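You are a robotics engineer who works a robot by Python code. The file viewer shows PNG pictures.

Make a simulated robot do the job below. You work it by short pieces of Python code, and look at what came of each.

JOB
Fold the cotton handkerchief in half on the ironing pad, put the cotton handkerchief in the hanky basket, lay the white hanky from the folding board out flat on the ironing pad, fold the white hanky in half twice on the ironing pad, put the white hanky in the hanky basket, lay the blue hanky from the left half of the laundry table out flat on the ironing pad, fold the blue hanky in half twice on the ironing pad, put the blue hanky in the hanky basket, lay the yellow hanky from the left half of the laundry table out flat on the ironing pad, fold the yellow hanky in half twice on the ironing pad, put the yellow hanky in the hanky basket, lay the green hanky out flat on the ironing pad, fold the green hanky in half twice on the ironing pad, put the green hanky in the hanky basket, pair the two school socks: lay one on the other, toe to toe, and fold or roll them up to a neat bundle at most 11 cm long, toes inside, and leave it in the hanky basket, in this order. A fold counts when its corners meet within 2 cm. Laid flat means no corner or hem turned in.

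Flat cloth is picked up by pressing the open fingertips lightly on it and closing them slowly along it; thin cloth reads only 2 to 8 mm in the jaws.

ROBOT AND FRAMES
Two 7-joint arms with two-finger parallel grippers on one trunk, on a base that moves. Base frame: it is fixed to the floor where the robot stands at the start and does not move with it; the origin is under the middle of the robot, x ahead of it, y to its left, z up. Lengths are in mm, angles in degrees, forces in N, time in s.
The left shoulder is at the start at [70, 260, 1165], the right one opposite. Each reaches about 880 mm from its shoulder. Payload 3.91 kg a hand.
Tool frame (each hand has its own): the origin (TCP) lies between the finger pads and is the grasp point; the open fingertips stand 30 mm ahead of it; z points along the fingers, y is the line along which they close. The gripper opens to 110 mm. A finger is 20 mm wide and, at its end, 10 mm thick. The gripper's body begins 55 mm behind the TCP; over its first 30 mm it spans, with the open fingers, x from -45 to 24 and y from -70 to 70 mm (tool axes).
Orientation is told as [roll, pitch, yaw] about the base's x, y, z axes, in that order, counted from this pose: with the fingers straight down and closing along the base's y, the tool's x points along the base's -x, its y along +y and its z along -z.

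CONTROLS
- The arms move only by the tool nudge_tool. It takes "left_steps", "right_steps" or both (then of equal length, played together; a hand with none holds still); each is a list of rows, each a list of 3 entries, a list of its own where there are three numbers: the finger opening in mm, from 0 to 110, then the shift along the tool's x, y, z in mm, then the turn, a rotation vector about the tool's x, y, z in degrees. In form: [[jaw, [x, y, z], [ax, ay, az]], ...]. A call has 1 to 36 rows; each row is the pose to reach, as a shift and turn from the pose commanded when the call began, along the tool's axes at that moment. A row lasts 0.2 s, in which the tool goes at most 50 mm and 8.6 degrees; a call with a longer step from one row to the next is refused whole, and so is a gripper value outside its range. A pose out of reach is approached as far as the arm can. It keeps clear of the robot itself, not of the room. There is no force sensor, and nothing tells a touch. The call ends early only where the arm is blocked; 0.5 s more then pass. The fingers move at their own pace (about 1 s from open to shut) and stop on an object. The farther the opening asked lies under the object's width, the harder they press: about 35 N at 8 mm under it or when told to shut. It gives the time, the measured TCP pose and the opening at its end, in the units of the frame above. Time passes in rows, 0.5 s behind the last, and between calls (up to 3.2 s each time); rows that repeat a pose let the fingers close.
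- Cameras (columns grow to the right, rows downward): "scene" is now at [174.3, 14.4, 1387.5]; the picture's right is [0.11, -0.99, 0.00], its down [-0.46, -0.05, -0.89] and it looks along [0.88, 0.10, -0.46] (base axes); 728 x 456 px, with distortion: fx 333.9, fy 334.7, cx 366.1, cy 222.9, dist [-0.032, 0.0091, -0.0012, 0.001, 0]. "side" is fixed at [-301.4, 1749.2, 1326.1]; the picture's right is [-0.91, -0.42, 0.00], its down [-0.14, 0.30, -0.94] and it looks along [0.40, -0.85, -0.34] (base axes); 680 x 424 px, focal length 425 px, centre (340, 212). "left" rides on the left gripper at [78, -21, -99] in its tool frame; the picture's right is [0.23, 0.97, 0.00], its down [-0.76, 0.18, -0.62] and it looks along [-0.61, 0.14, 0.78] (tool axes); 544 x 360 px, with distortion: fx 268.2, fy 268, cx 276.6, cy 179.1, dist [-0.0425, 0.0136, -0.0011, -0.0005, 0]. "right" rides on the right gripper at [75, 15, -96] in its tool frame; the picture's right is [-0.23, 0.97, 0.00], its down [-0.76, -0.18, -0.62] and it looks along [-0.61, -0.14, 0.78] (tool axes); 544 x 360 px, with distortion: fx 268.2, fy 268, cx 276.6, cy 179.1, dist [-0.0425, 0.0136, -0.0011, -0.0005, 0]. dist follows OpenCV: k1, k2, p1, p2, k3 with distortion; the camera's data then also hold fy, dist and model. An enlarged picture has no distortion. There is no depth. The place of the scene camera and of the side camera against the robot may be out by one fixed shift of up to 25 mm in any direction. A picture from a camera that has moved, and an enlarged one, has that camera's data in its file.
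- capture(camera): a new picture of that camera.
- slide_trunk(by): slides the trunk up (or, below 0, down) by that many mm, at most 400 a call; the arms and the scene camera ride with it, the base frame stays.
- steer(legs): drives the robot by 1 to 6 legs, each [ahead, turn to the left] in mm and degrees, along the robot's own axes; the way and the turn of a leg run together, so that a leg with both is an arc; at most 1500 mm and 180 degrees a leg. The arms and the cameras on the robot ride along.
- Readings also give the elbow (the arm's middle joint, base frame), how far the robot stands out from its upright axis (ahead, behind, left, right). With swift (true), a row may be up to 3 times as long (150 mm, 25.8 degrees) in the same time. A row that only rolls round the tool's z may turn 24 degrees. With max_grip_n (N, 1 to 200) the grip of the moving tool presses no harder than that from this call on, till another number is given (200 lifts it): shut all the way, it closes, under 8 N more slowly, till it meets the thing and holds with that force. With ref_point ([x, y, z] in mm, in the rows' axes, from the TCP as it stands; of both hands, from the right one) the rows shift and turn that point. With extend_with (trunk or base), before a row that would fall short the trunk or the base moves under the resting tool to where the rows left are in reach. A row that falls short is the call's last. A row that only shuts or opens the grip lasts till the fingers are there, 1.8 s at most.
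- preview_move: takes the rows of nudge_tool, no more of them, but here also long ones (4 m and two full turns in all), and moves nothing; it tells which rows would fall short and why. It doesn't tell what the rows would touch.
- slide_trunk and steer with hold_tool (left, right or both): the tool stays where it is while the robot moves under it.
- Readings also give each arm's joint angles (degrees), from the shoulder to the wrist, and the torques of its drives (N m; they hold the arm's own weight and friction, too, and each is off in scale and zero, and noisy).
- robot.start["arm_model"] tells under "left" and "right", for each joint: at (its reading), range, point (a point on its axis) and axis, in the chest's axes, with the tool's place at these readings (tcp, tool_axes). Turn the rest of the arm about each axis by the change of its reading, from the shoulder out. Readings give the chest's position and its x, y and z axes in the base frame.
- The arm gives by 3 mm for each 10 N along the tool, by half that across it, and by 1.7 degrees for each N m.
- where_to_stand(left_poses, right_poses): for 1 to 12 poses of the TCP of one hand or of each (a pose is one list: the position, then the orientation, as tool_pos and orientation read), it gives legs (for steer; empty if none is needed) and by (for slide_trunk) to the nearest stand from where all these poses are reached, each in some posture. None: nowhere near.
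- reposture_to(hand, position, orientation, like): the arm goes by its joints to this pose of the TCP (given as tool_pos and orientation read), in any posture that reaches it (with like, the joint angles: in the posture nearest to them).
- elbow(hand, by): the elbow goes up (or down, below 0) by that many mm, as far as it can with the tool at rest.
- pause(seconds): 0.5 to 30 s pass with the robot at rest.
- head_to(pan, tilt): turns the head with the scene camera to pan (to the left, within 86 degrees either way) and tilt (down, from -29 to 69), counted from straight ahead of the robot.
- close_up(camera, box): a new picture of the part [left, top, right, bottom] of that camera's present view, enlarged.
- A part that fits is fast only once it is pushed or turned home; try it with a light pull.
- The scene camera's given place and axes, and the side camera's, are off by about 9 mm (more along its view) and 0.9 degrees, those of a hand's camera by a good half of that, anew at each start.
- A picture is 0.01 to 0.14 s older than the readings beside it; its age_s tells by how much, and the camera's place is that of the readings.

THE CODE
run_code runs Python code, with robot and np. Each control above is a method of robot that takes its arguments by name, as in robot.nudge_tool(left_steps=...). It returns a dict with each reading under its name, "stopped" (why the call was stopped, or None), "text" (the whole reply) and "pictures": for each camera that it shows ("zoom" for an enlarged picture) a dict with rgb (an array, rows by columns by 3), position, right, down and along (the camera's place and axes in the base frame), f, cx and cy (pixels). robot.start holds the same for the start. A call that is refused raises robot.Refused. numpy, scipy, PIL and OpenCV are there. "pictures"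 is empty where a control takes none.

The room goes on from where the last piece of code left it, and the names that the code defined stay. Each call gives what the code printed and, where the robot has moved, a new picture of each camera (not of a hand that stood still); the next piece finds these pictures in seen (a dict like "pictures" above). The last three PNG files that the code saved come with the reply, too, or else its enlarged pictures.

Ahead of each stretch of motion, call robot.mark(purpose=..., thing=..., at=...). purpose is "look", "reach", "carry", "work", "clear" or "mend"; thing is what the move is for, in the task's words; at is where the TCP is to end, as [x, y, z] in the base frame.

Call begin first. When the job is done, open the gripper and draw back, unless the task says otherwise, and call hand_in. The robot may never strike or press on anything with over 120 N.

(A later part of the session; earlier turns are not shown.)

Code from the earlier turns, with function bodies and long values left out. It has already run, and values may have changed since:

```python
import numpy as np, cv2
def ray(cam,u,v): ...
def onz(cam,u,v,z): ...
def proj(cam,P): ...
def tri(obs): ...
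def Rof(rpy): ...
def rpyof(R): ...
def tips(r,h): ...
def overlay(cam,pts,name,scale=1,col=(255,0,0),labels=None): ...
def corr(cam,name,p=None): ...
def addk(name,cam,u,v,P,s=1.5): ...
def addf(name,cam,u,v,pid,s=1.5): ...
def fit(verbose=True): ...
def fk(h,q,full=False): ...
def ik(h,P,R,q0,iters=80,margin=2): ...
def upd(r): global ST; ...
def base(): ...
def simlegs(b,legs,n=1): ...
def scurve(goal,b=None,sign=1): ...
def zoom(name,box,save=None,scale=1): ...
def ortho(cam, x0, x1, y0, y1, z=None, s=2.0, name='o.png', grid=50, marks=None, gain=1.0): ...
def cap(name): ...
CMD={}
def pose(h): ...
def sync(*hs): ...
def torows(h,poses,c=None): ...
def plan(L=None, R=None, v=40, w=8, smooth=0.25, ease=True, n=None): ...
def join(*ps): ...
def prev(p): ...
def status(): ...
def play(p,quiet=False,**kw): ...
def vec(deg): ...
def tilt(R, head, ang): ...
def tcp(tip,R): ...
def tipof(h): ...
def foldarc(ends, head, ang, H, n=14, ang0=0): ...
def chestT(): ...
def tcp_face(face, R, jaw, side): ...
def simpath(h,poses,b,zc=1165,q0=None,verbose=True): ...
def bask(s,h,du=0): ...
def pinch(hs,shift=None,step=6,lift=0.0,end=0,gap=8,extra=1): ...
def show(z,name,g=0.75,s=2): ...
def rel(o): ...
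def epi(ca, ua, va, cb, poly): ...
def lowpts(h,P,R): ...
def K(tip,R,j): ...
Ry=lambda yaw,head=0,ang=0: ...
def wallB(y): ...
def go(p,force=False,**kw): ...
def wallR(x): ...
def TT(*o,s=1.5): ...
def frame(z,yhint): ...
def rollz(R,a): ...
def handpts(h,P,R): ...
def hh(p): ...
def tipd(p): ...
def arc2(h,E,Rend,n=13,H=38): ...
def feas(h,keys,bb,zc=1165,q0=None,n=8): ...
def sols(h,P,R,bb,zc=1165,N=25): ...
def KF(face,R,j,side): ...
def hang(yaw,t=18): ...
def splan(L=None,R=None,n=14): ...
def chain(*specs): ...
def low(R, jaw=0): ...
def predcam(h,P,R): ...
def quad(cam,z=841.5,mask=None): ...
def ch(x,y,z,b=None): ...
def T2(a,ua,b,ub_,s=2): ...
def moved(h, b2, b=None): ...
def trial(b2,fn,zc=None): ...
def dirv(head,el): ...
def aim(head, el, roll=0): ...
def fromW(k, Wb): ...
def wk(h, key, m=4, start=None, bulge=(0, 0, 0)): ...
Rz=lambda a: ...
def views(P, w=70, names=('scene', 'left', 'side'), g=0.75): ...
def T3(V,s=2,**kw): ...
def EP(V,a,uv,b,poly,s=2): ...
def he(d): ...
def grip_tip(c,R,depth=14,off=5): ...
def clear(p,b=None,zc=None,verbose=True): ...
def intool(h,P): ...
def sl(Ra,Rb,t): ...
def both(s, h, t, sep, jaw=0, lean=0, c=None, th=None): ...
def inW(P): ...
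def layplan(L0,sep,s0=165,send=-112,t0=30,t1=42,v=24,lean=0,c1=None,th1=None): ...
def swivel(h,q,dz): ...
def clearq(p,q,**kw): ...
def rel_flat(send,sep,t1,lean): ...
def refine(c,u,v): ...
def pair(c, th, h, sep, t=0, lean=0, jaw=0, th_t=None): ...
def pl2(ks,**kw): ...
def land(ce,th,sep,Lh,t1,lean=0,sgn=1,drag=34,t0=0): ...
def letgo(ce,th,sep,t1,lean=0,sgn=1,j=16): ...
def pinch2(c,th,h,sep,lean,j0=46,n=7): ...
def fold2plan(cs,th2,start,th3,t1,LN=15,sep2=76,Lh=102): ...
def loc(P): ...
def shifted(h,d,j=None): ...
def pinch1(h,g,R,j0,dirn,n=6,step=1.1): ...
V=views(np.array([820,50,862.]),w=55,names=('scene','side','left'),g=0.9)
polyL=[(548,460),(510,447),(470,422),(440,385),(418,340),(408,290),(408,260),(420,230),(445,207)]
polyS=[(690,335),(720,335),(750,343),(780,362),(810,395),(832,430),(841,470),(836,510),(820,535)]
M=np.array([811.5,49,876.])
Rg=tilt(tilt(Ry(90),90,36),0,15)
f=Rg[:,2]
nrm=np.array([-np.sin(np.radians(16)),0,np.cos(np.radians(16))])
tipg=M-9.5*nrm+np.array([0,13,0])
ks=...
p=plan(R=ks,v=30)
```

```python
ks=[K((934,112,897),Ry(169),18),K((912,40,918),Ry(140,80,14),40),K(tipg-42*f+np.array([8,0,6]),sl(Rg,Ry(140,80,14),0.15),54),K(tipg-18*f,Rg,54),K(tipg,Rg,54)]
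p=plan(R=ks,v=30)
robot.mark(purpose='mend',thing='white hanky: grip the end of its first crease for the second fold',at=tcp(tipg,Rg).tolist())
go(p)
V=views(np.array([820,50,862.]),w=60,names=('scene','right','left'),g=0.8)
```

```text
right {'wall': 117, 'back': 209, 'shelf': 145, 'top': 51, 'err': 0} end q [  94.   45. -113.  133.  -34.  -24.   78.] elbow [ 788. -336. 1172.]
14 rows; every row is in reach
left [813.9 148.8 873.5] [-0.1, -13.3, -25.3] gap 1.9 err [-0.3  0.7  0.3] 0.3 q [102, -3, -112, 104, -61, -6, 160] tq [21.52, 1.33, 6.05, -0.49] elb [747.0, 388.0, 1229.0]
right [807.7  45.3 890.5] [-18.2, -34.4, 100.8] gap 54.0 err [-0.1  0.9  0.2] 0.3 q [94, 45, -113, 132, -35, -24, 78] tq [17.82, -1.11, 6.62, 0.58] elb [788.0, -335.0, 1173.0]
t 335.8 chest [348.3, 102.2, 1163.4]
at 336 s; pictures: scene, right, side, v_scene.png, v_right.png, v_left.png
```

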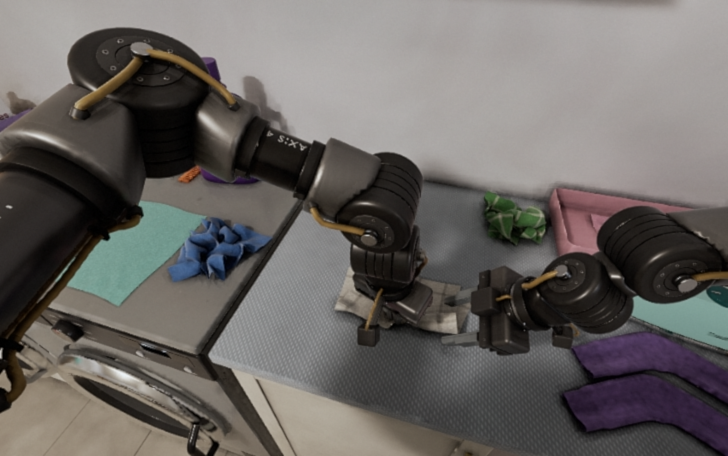

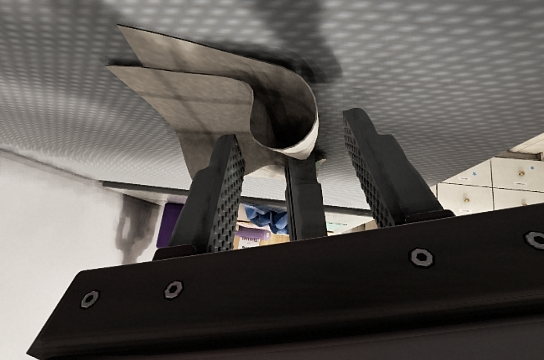

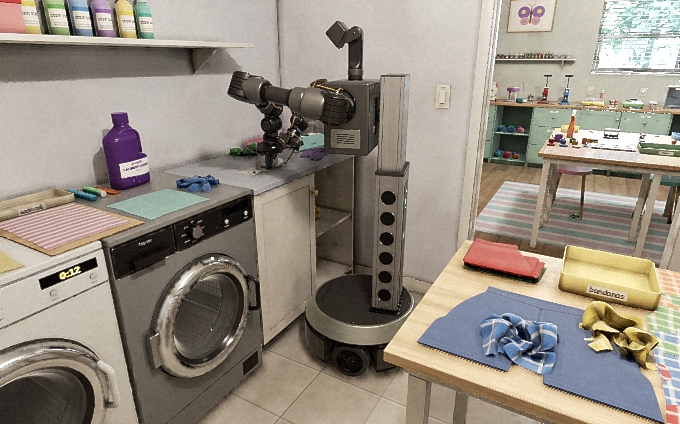

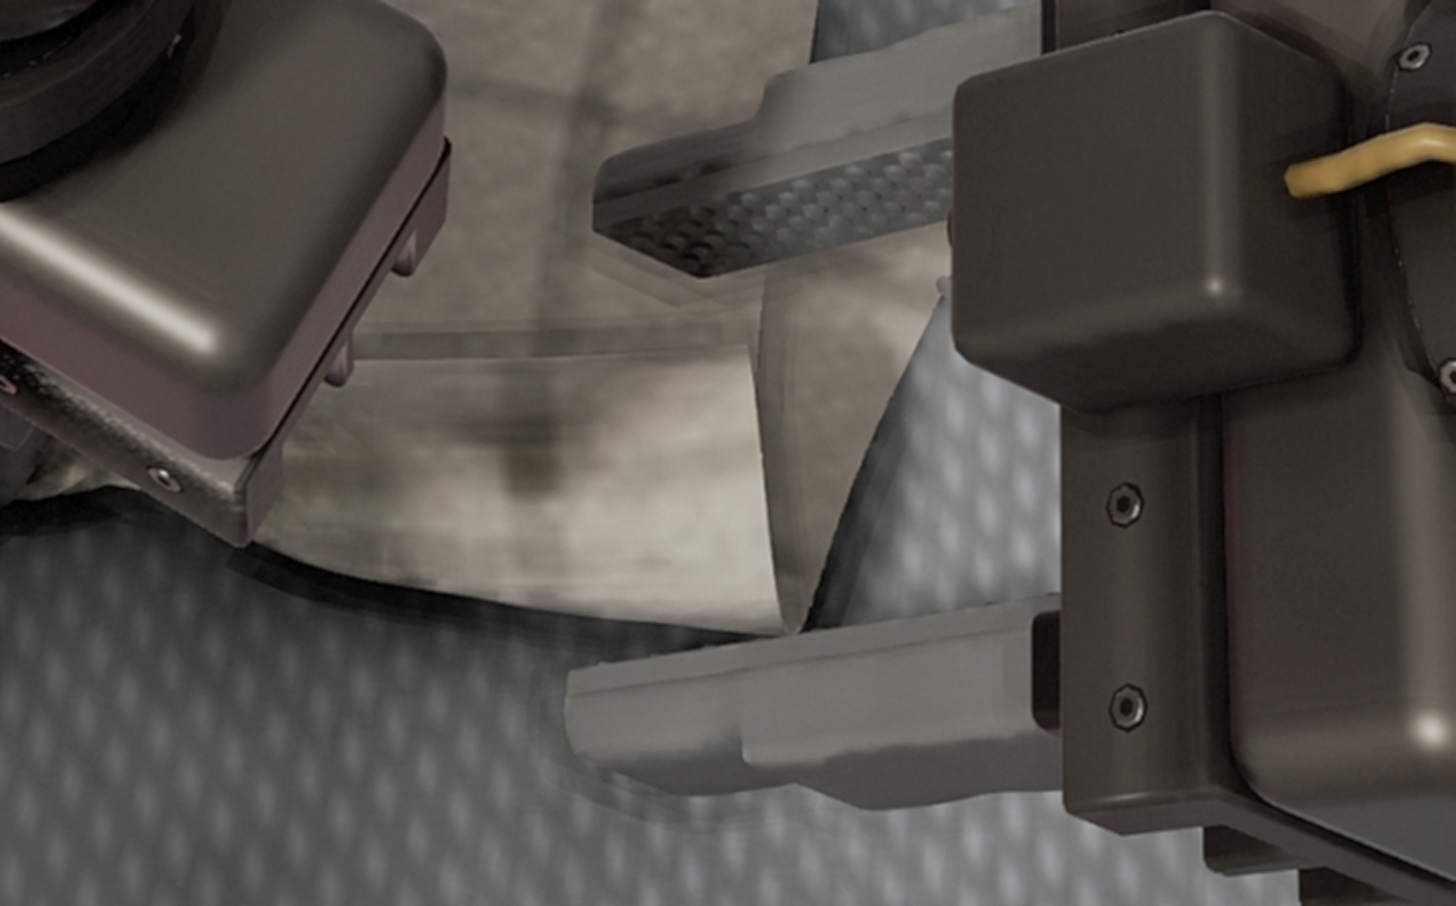

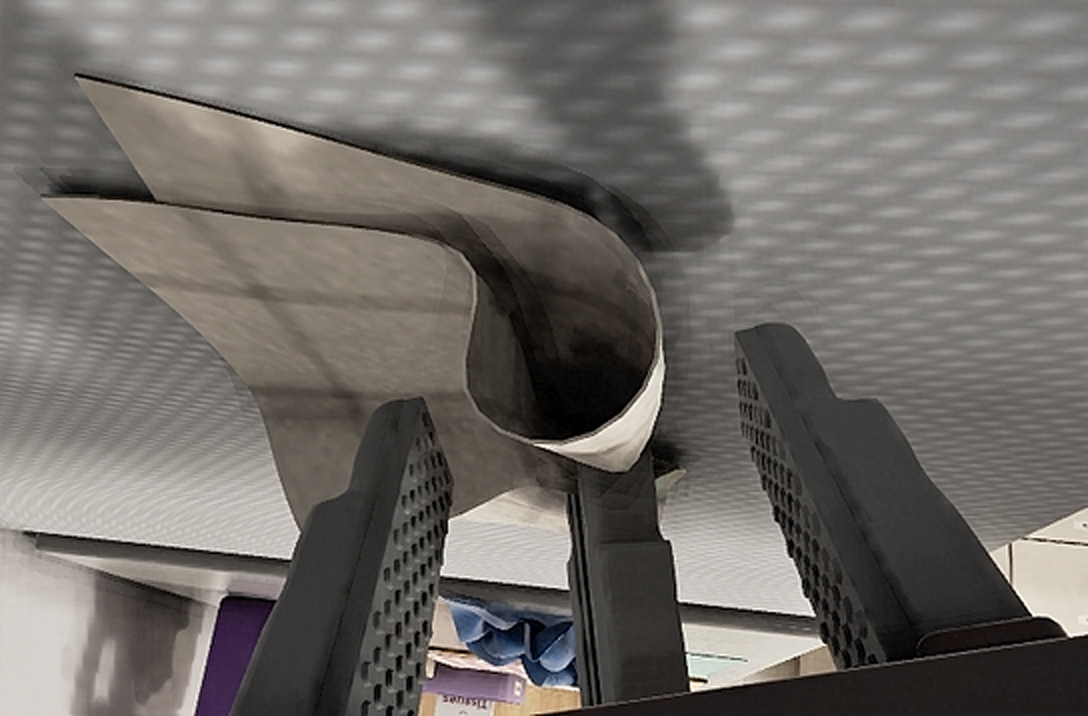

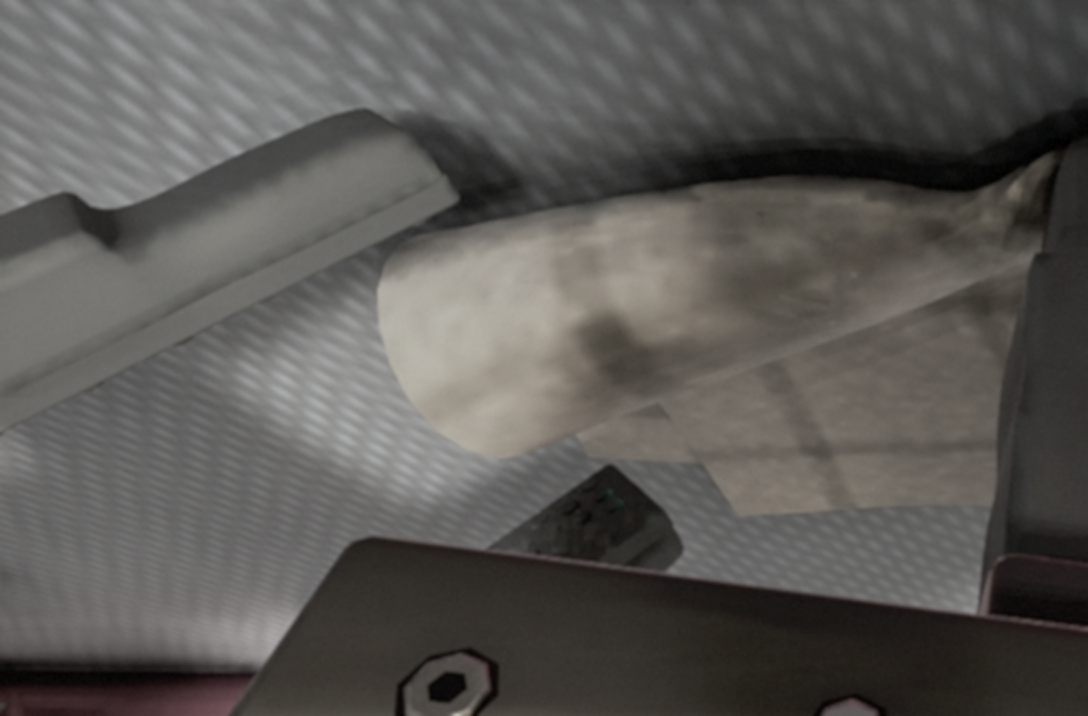

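```python
print(proj(V['right'],M)*2, intool('right',M))
def onplane(cam,u,v,p0,n):
    o,d=ray(cam,u,v);return o+d*((np.array(p0)-o)@n)/(d@n)
hem=[(615,235),(648,280),(661,330),(655,370),(630,405),(590,431),(550,442),(505,433),(475,405),(467,370),(475,310),(472,270),(445,243)]
ys=[39,41,44,46,47.5,48.7,49,49.3,49.5,49,48,47,46]
H=np.array([onplane(V['right'],u/2,v/2,(0,y,0),np.array([0,1.,0])) for (u,v),y in zip(hem,ys)])
a=onz(V['right'],77/2,75/2,841.5);b=onz(V['right'],45/2,197/2,843)
a1=onz(V['right'],520/2,190/2,841.5);b1=onz(V['right'],380/2,232/2,843.5)
C=np.vstack([a,a1,H,b1,b]);s=np.concatenate([[0],np.cumsum(np.linalg.norm(np.diff(C,axis=0),axis=1))])
for c,s_ in zip(C,s): print(c.round(1),round(s_,1),intool('right',c))
```

```text
[[585.17124009 435.24541064]] [ 5.8  0.  14.3]
[882.6   9.8 841.5] 0.0 [ 68.  -59.6  33.1]
[823.9  34.7 841.5] 63.8 [38.8 -2.9 35.5]
[808.9  39.  846.4] 80.2 [30.2 10.3 31.1]
[803.2  41.  853. ] 89.0 [24. 14. 26.]
[800.7  44.  859.8] 96.9 [17.3 14.7 21.8]
[801.2  46.  865.7] 103.1 [12.5 12.7 18.5]
[804.7  47.5 871.1] 109.7 [ 8.7  7.9 15.9]
[810.8  48.7 875.4] 117.2 [ 6.3  0.9 14.5]
[817.1  49.  877.5] 123.9 [ 5.8 -5.7 14.3]
[824.8  49.3 876.2] 131.7 [  7.5 -12.8  17. ]
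[830.7  49.5 871.5] 139.3 [ 10.9 -17.3  22.1]
[832.8  49.  865.5] 145.7 [ 15.  -17.8  27. ]
[832.7  48.  854.8] 156.4 [ 21.9 -15.   34.8]
[834.1  47.  847.7] 163.7 [ 26.9 -14.5  40. ]
[839.4  46.  843.2] 170.7 [ 31.1 -18.4  44. ]
[849.9  42.5 843.5] 181.9 [ 35.4 -28.7  43.9]
[909.2  33.3 843. ] 241.8 [ 52.2 -85.7  51.1]
at 336 s; pictures: none, as the robot has not moved
```

```python
k=K(tipg+np.array([1.5,0.5,-0.5]),Rg,0)
play({'right':[(k[0],k[1],36),(k[0],k[1],18),k,k]})
Rh=tilt(tilt(Ry(275),95,22),5,18)
ksR=[K((816,64,878),Rg,0),K((820,72,915),tilt(Ry(105,90,27),0,13),0),K((838,92,990),Ry(145,60,19),0),K((866,108,1068),Ry(195,45,19),0),K((888,108,1118),Ry(242,50,24),0),K((895,105,1130),Rh,0)]
RL0=CMD['left'][1];tl=tipof('left');print(tl)
RL1=aim(-70,-25,180)
ksL=[K(tl+np.array([-4,14,36]),RL0,22),K(tl+np.array([-4,70,70]),sl(RL0,RL1,0.15),34),K((825,275,965),sl(RL0,RL1,0.4),50),K((835,300,1000),sl(RL0,RL1,0.65),60),K((845,300,1025),sl(RL0,RL1,0.87),70),K((850,290,1040),RL1,70)]
p=chain(lambda:{'left':[(CMD['left'][0],CMD['left'][1],14)]},lambda:plan(L=ksL,R=ksR,v=34,w=8.2))
print(hh(p));clear(p);prev(p)
V=views(np.array([820,50,862.]),w=70,names=('right','left'),g=0.8)
```

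```text
left [813.9 148.7 873.5] [-0.1, -13.3, -25.3] gap 1.9 err [-0.3  0.6  0.3] 0.3 q [102, -3, -112, 104, -61, -6, 160] tq [20.43, 2.28, 6.87, -0.37] elb [747.0, 389.0, 1229.0]
right [809.5  45.2 889.7] [-18.2, -34.5, 100.8] gap 2.2 err [ 0.2  0.3 -0.1] 0.3 q [94, 45, -113, 132, -34, -24, 78] tq [17.3, -1.62, 6.74, 0.59] elb [788.0, -335.0, 1172.0]
t 338.5 chest [348.2, 102.1, 1163.4]
[820.30527408 145.24840607 844.        ]
[30, 36, 54, 77, 93, 101, 108, 116, 123, 128, 133, 138, 144, 151, 159, 167, 176, 185, 194, 197, 199, 200, 199, 198, 197, 196, 196]
right {'wall': 132, 'back': 290, 'shelf': 136, 'top': 50, 'err': 0} end q [ 138.   26. -116.  110.  -47.   20.  -86.] elbow [ 730. -237. 1415.]
left {'wall': 610, 'back': 370, 'shelf': 267, 'top': 77, 'err': 0} end q [  97.   53. -100.  115.  -20.   17.   84.] elbow [ 570.  694. 1188.]
27 rows; right hand would fall short: row 26, 27 (row 26: joint 5, 7 at its end (1 is at the shoulder); short by 2.0 mm and 99.0 degrees; another posture of the arm reaches the last pose; with extend_with the robot looks for a place from which the rows are in reach)
at 339 s; pictures: scene, right, side, v_right.png, v_left.png
```

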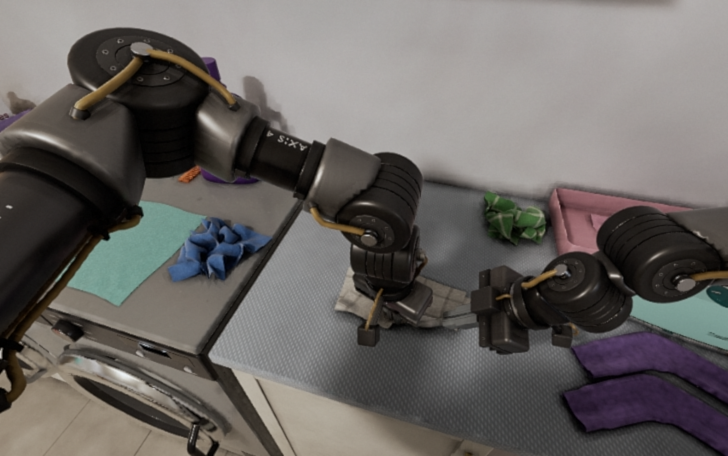

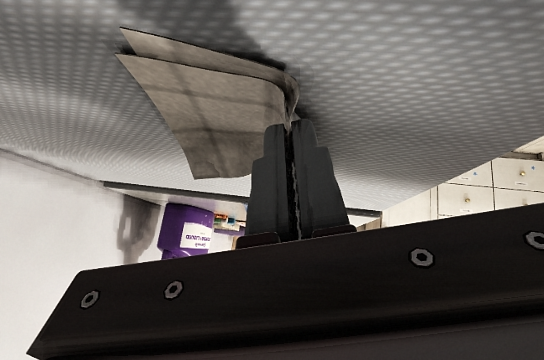

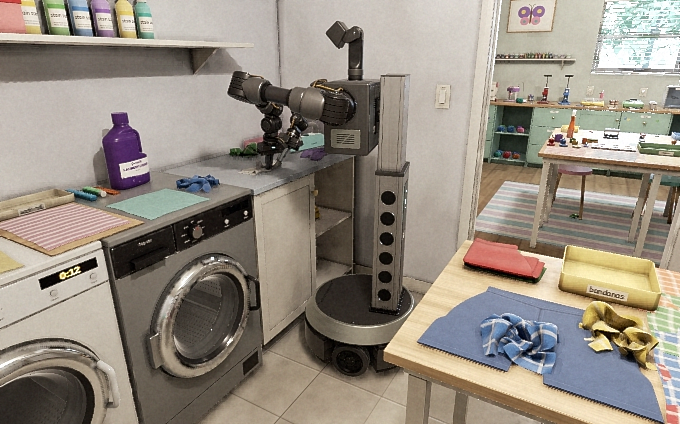

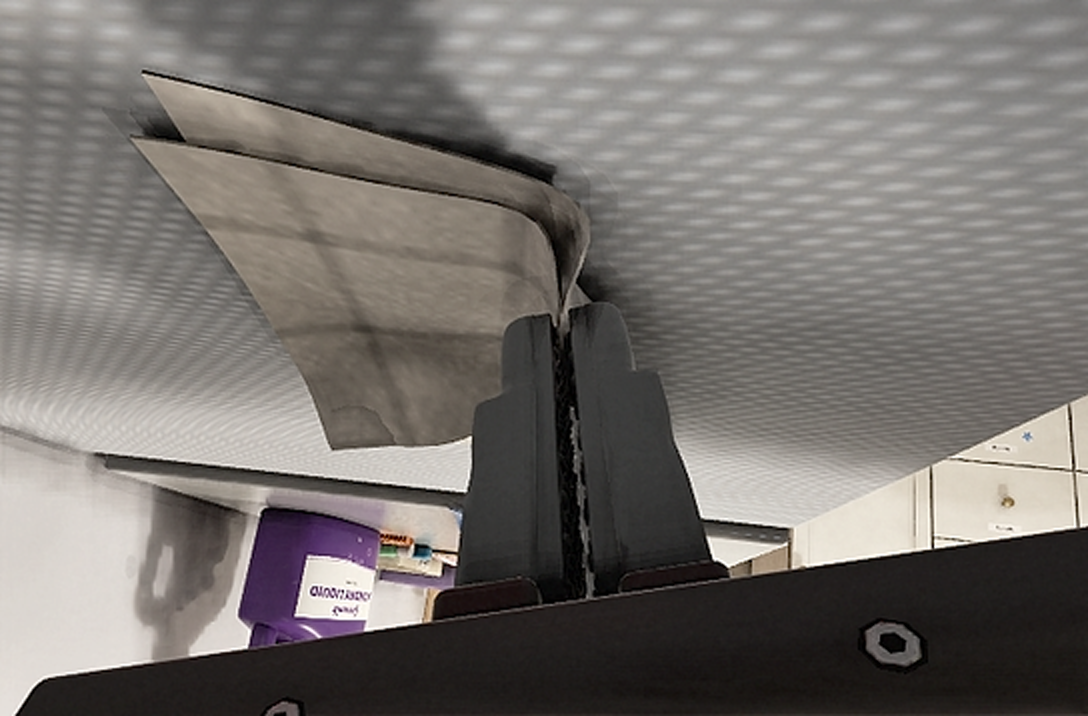

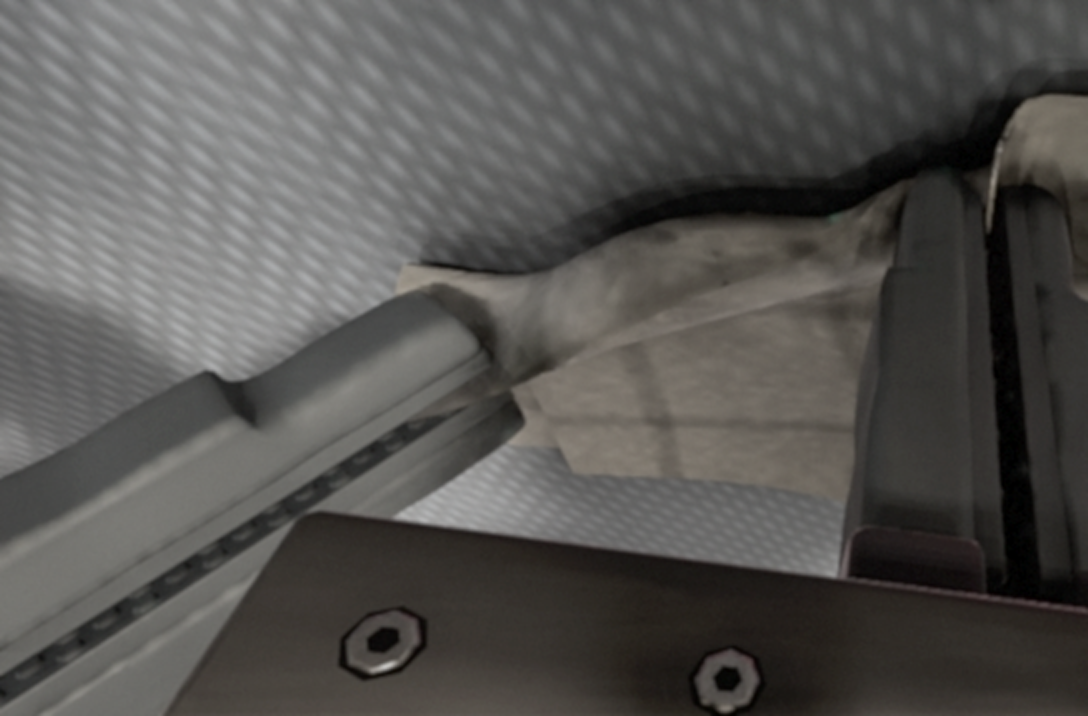

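```python
Rh=tilt(tilt(Ry(262),95,20),5,18)
ksR=[K((816,64,878),Rg,0),K((820,72,915),tilt(Ry(105,90,27),0,13),0),K((838,92,990),Ry(145,60,19),0),K((866,108,1068),Ry(195,45,19),0),K((888,108,1118),Ry(238,50,24),0),K((895,105,1130),Rh,0)]
p=chain(lambda:{'left':[(CMD['left'][0],CMD['left'][1],14)]},lambda:plan(L=ksL,R=ksR,v=34,w=8.2))
robot.mark(purpose='work',thing='white hanky: lift the strip by its crease end for the second fold',at=ksR[-1][0].tolist())
go(p)
V=views(np.array([900,130,1010.]),w=170,names=('scene','side','right','left'),g=0.8)
```

```text
right {'wall': 132, 'back': 299, 'shelf': 133, 'top': 50, 'err': 0} end q [ 137.   24. -115.  109.  -50.   21.  -72.] elbow [ 730. -229. 1417.]
left {'wall': 610, 'back': 370, 'shelf': 267, 'top': 77, 'err': 0} end q [  97.   53. -100.  115.  -20.   17.   84.] elbow [ 570.  694. 1188.]
25 rows; every row is in reach
left [ 840.5  315.9 1052.6] [-0.3, -65.0, -69.7] gap 70.0 err [-0.2  0.4 -0.1] 0.1 q [97, 53, -100, 115, -20, 17, 84] tq [20.41, 0.01, 9.71, 0.68] elb [570.0, 694.0, 1189.0]
right [ 886.8   94.4 1156.6] [14.1, 22.9, -92.0] gap 2.2 err [-0.4  0.4 -0.2] 0.3 q [138, 24, -116, 110, -49, 21, -72] tq [17.41, -1.93, 6.2, -5.57] elb [729.0, -229.0, 1420.0]
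t 344.2 chest [348.3, 102.1, 1164.2]
at 346 s; pictures: scene, right, left, side, v_side.png, v_right.png, v_left.png
```

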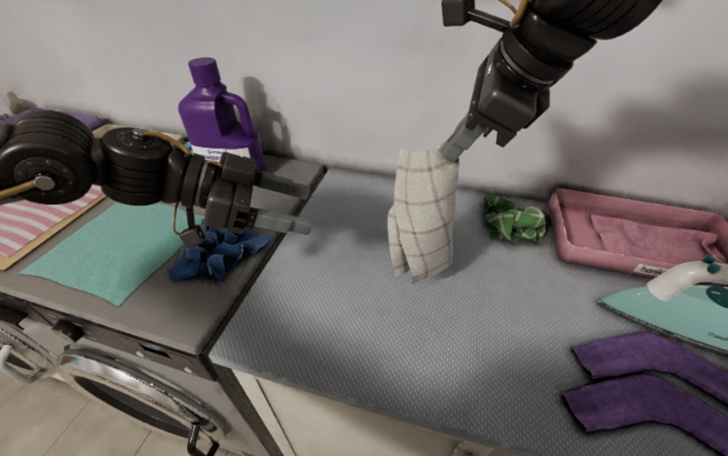

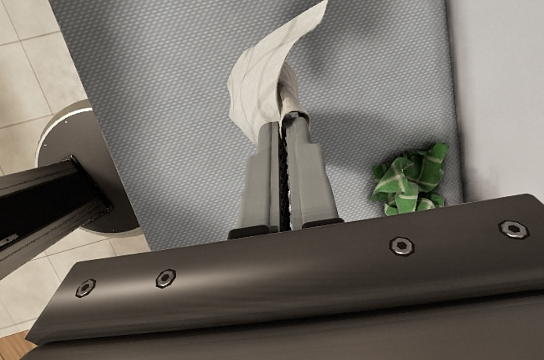

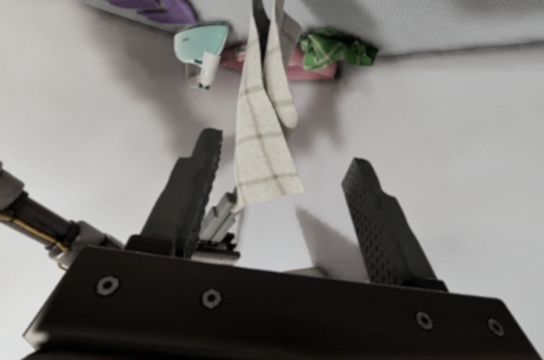

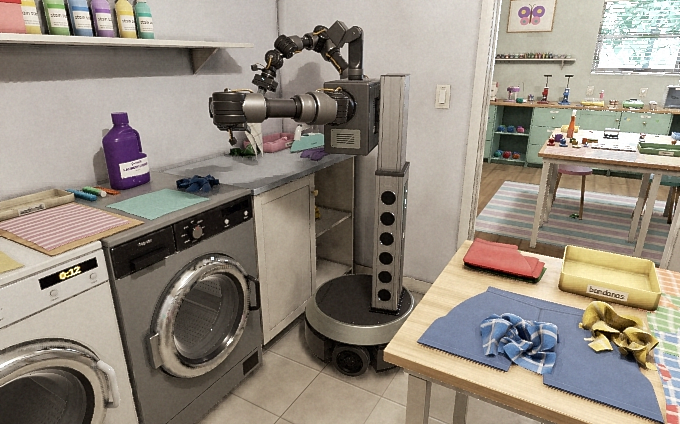

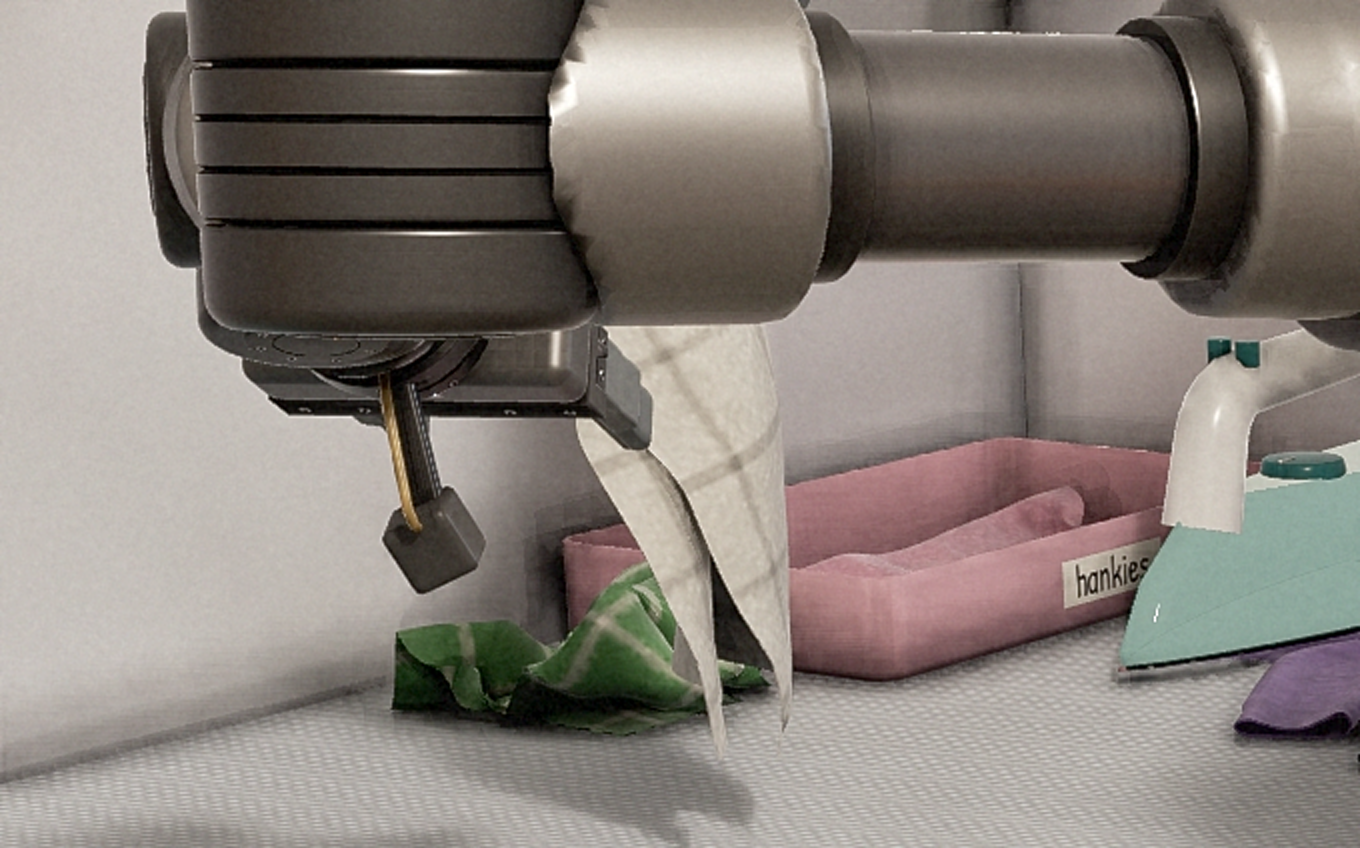

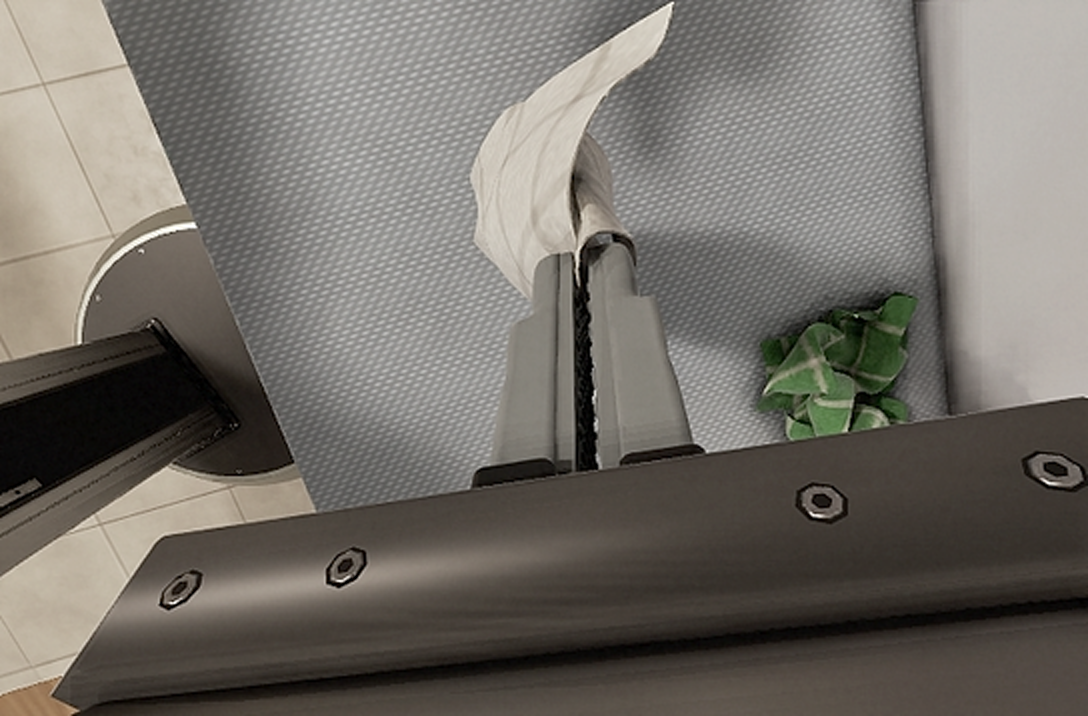

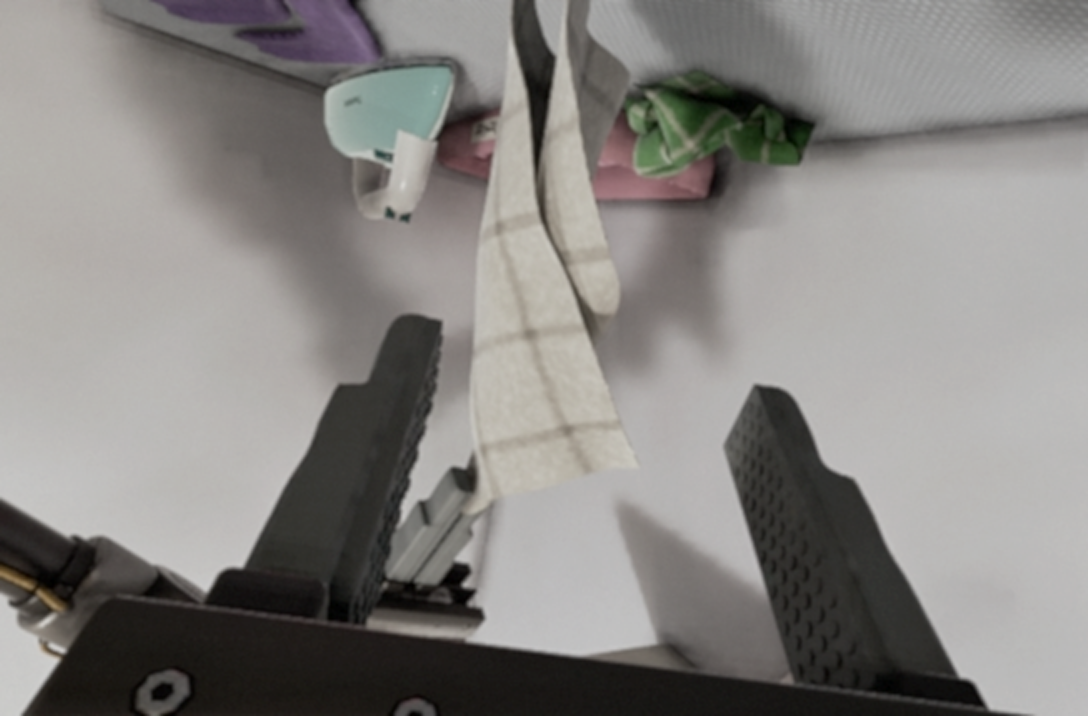

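```python
V=views(np.array([910,130,1050.]),w=110,names=('scene','left'),g=0.9)
z=corr(zoom('right',[235,50,355,150]),'right');show(z,'v_right.png',1.0,2);V['right']=z
```

```text
at 346 s; pictures: v_scene.png, v_left.png, v_right.png
```

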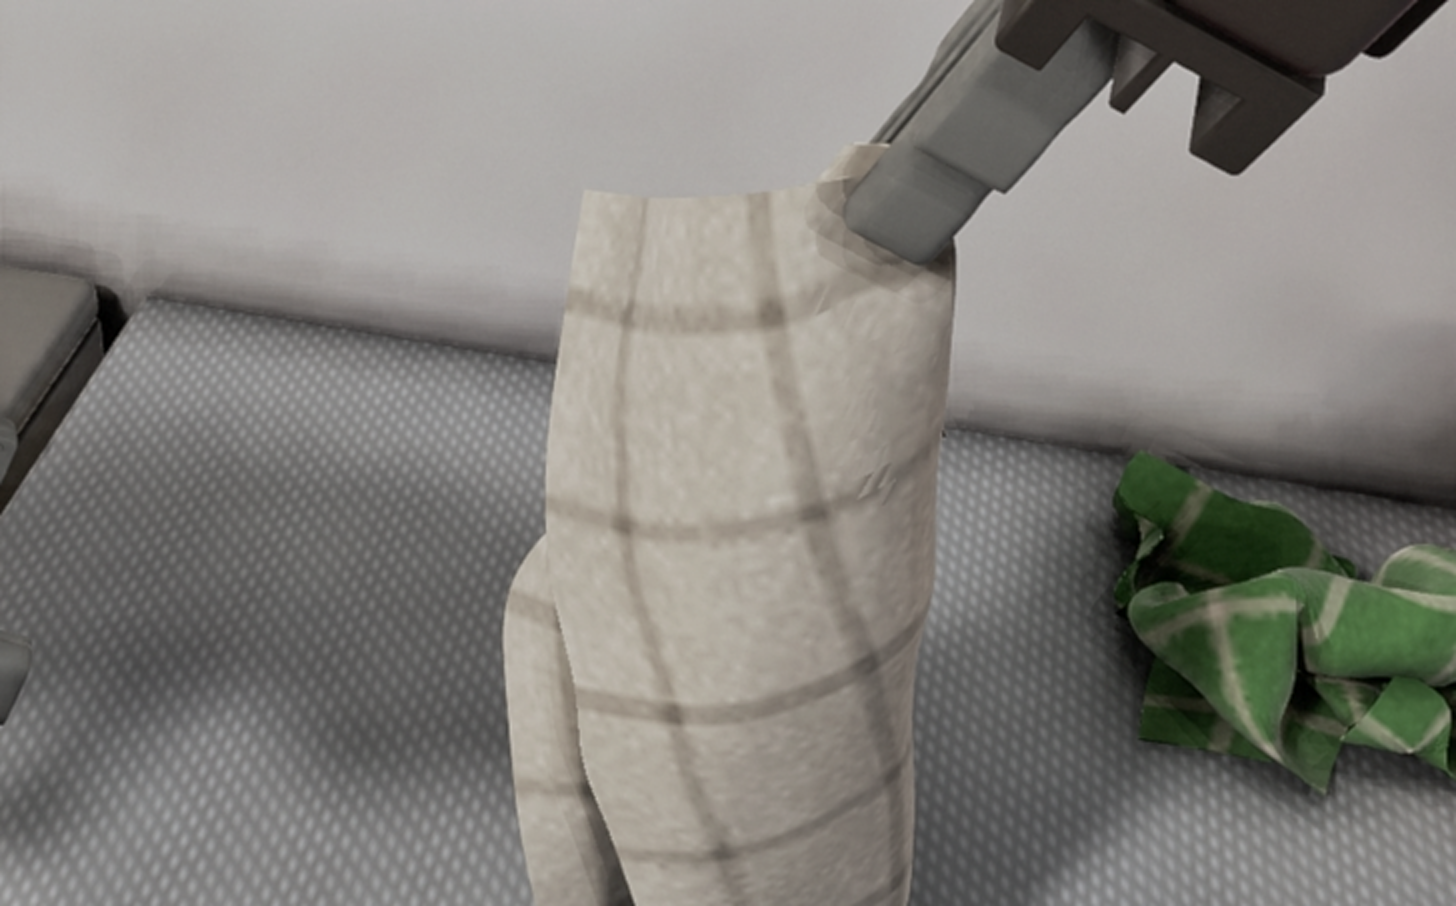

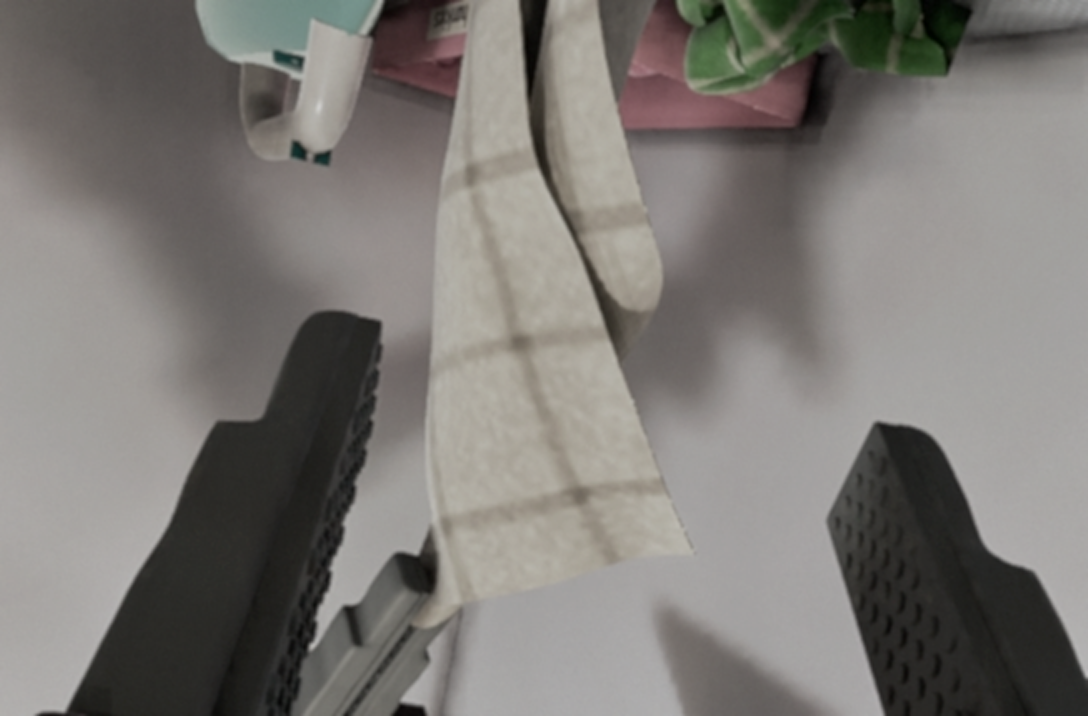

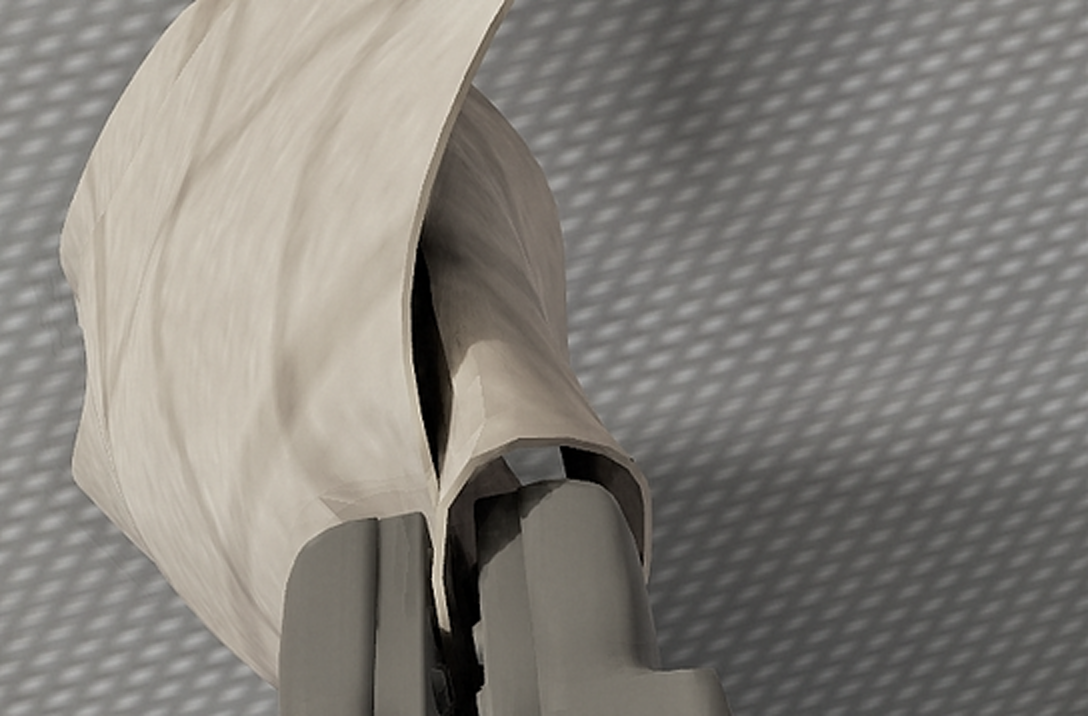

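```python
V=views(np.array([900,135,930.]),w=80,names=('scene','side','left'),g=0.9)
```

```text
at 346 s; pictures: v_scene.png, v_side.png, v_left.png
```

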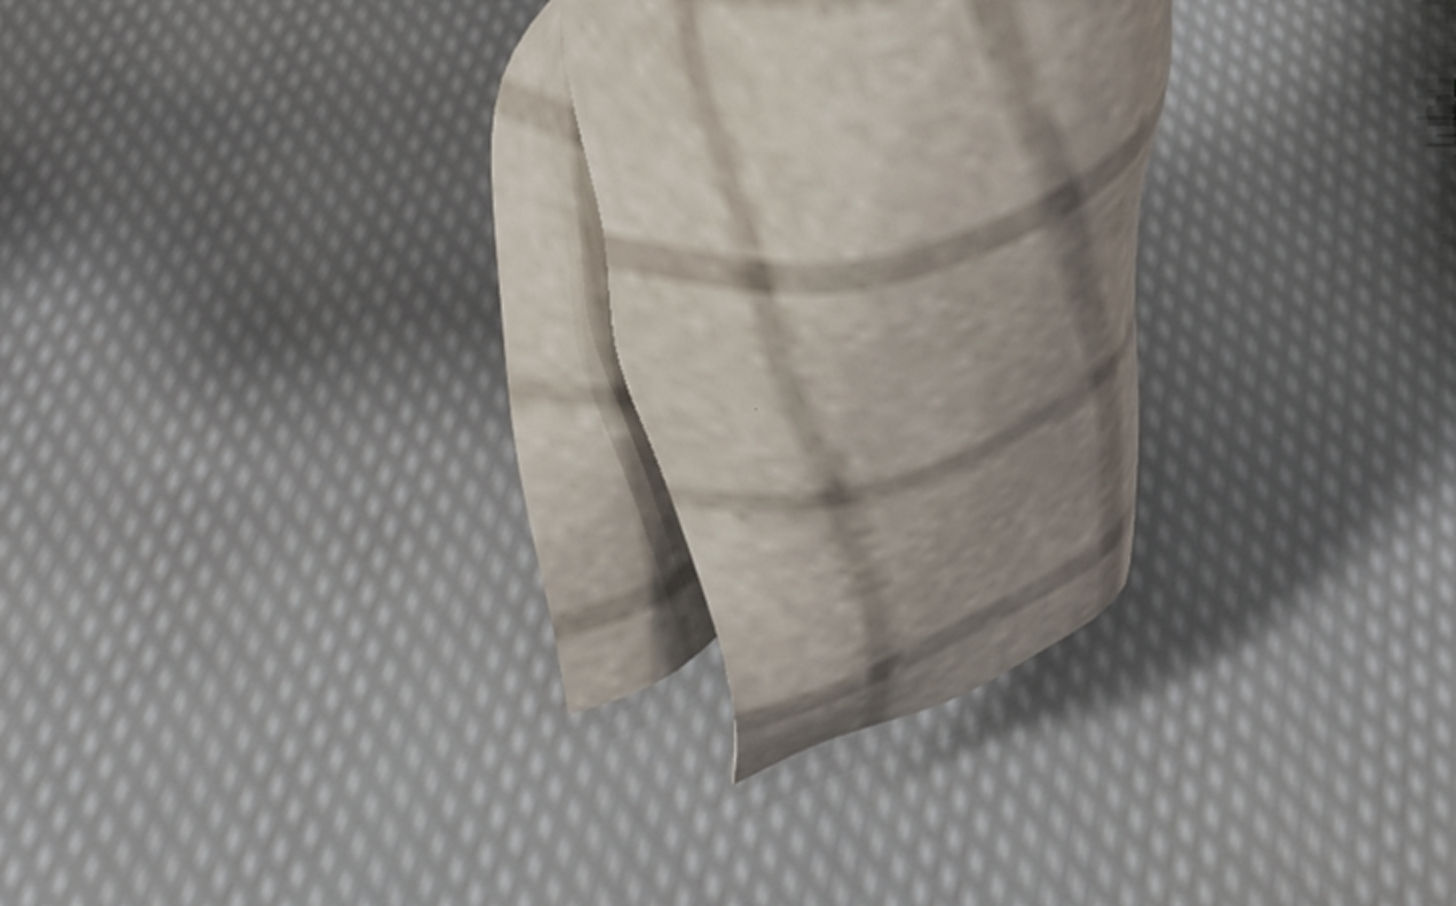

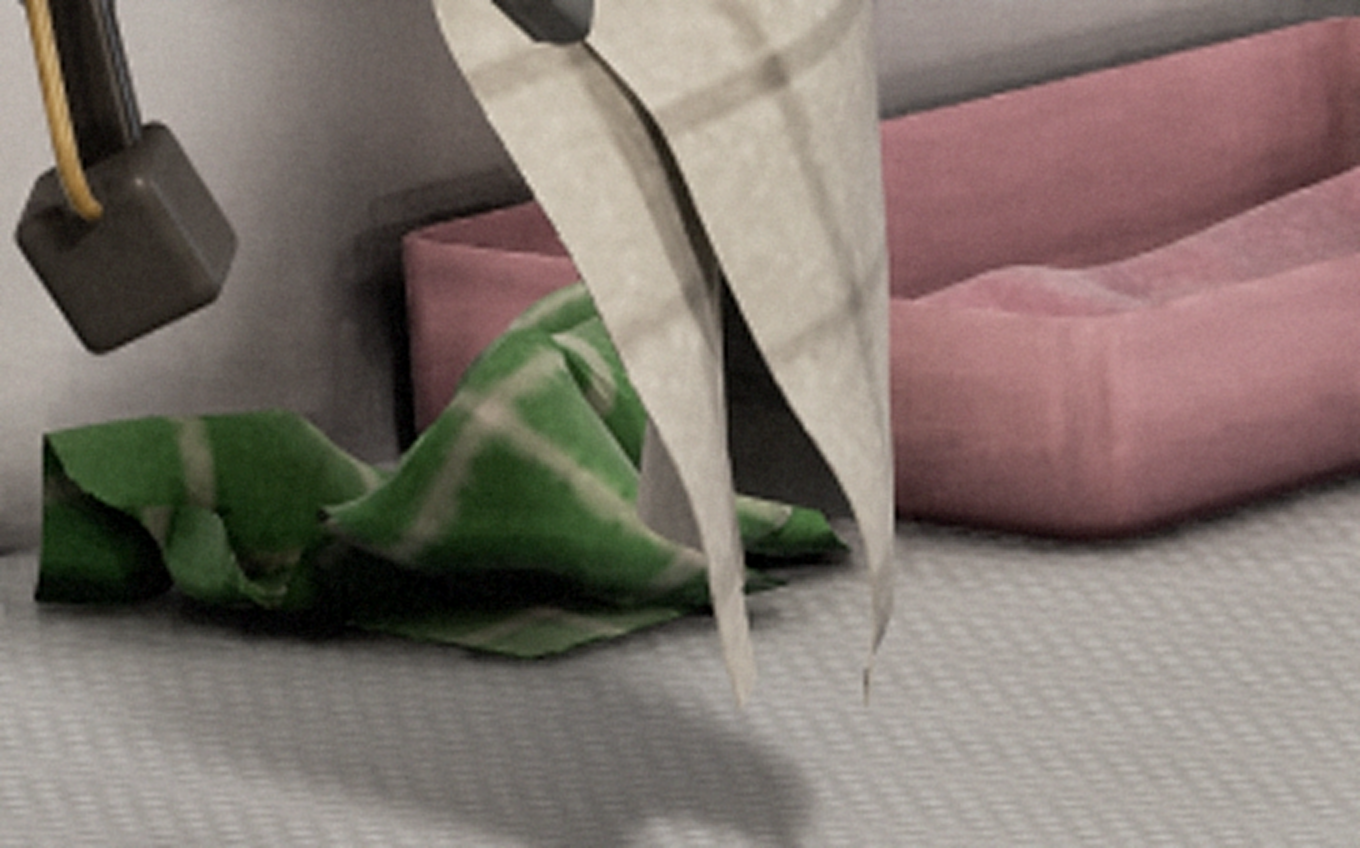

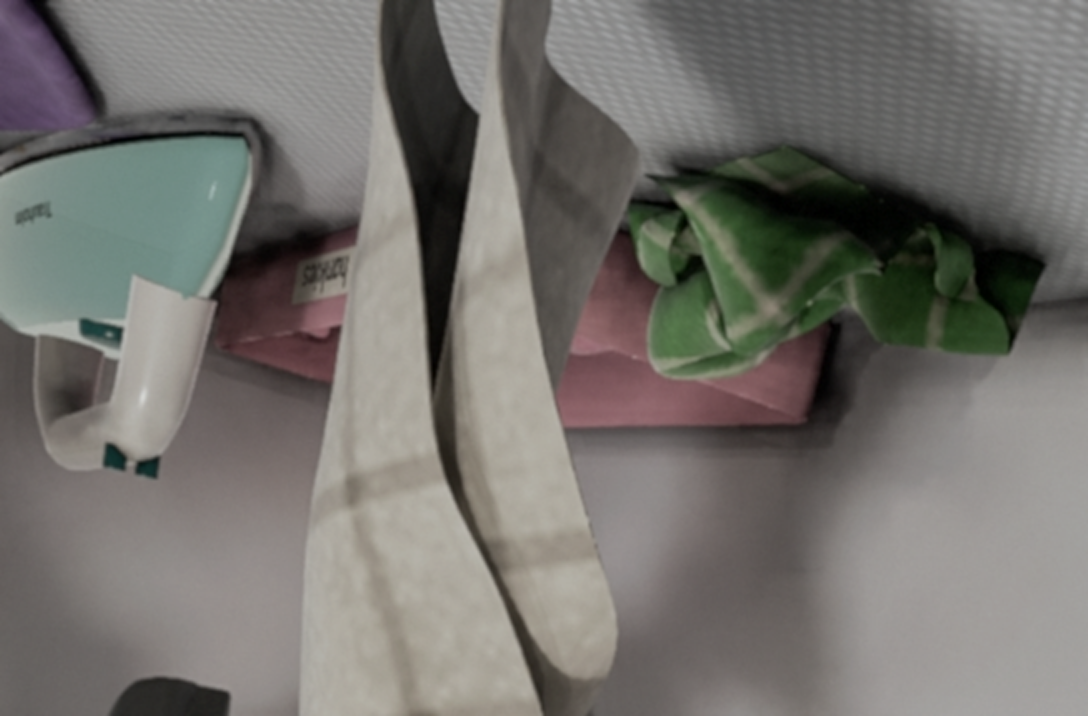

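```python
print(T3(V,scene=(736,783),side=(866,703)),T3(V,scene=(571,713),side=(743,707)))
Rh2=tilt(tilt(Ry(262),92,38),5,20)
RLp=aim(-68,38,180)
ksR=[K((890,115,1215),sl(CMD['right'][1],Rh2,0.5),0),K((880,120,1295),Rh2,0)]
kL=K((835,245,1000),RLp,60)
ksL=wk('left',kL,2,bulge=(0,10,10))
p=plan(L=ksL,R=ksR,v=30);print(hh(p));clear(p);prev(p)
```

```text
(array([868.9, 126.5, 881.9]), [1.3, 1.3]) (array([874.6, 156.7, 886.9]), [1.1, 1.1])
[195, 196, 201, 208, 221, 241, 263, 286, 305, 313]
left {'wall': 799, 'back': 372, 'shelf': 297, 'top': -60, 'err': 0} end q [ 45.  36. -88.  96.  46.  41.  70.] elbow [567. 605. 937.]
right {'wall': 181, 'back': 299, 'shelf': 95, 'top': 338, 'err': 0} end q [ 146.   32. -108.  100.  -44.   34.  -75.] elbow [ 687. -279. 1437.]
10 rows; every row is in reach
at 346 s; pictures: scene, side
```

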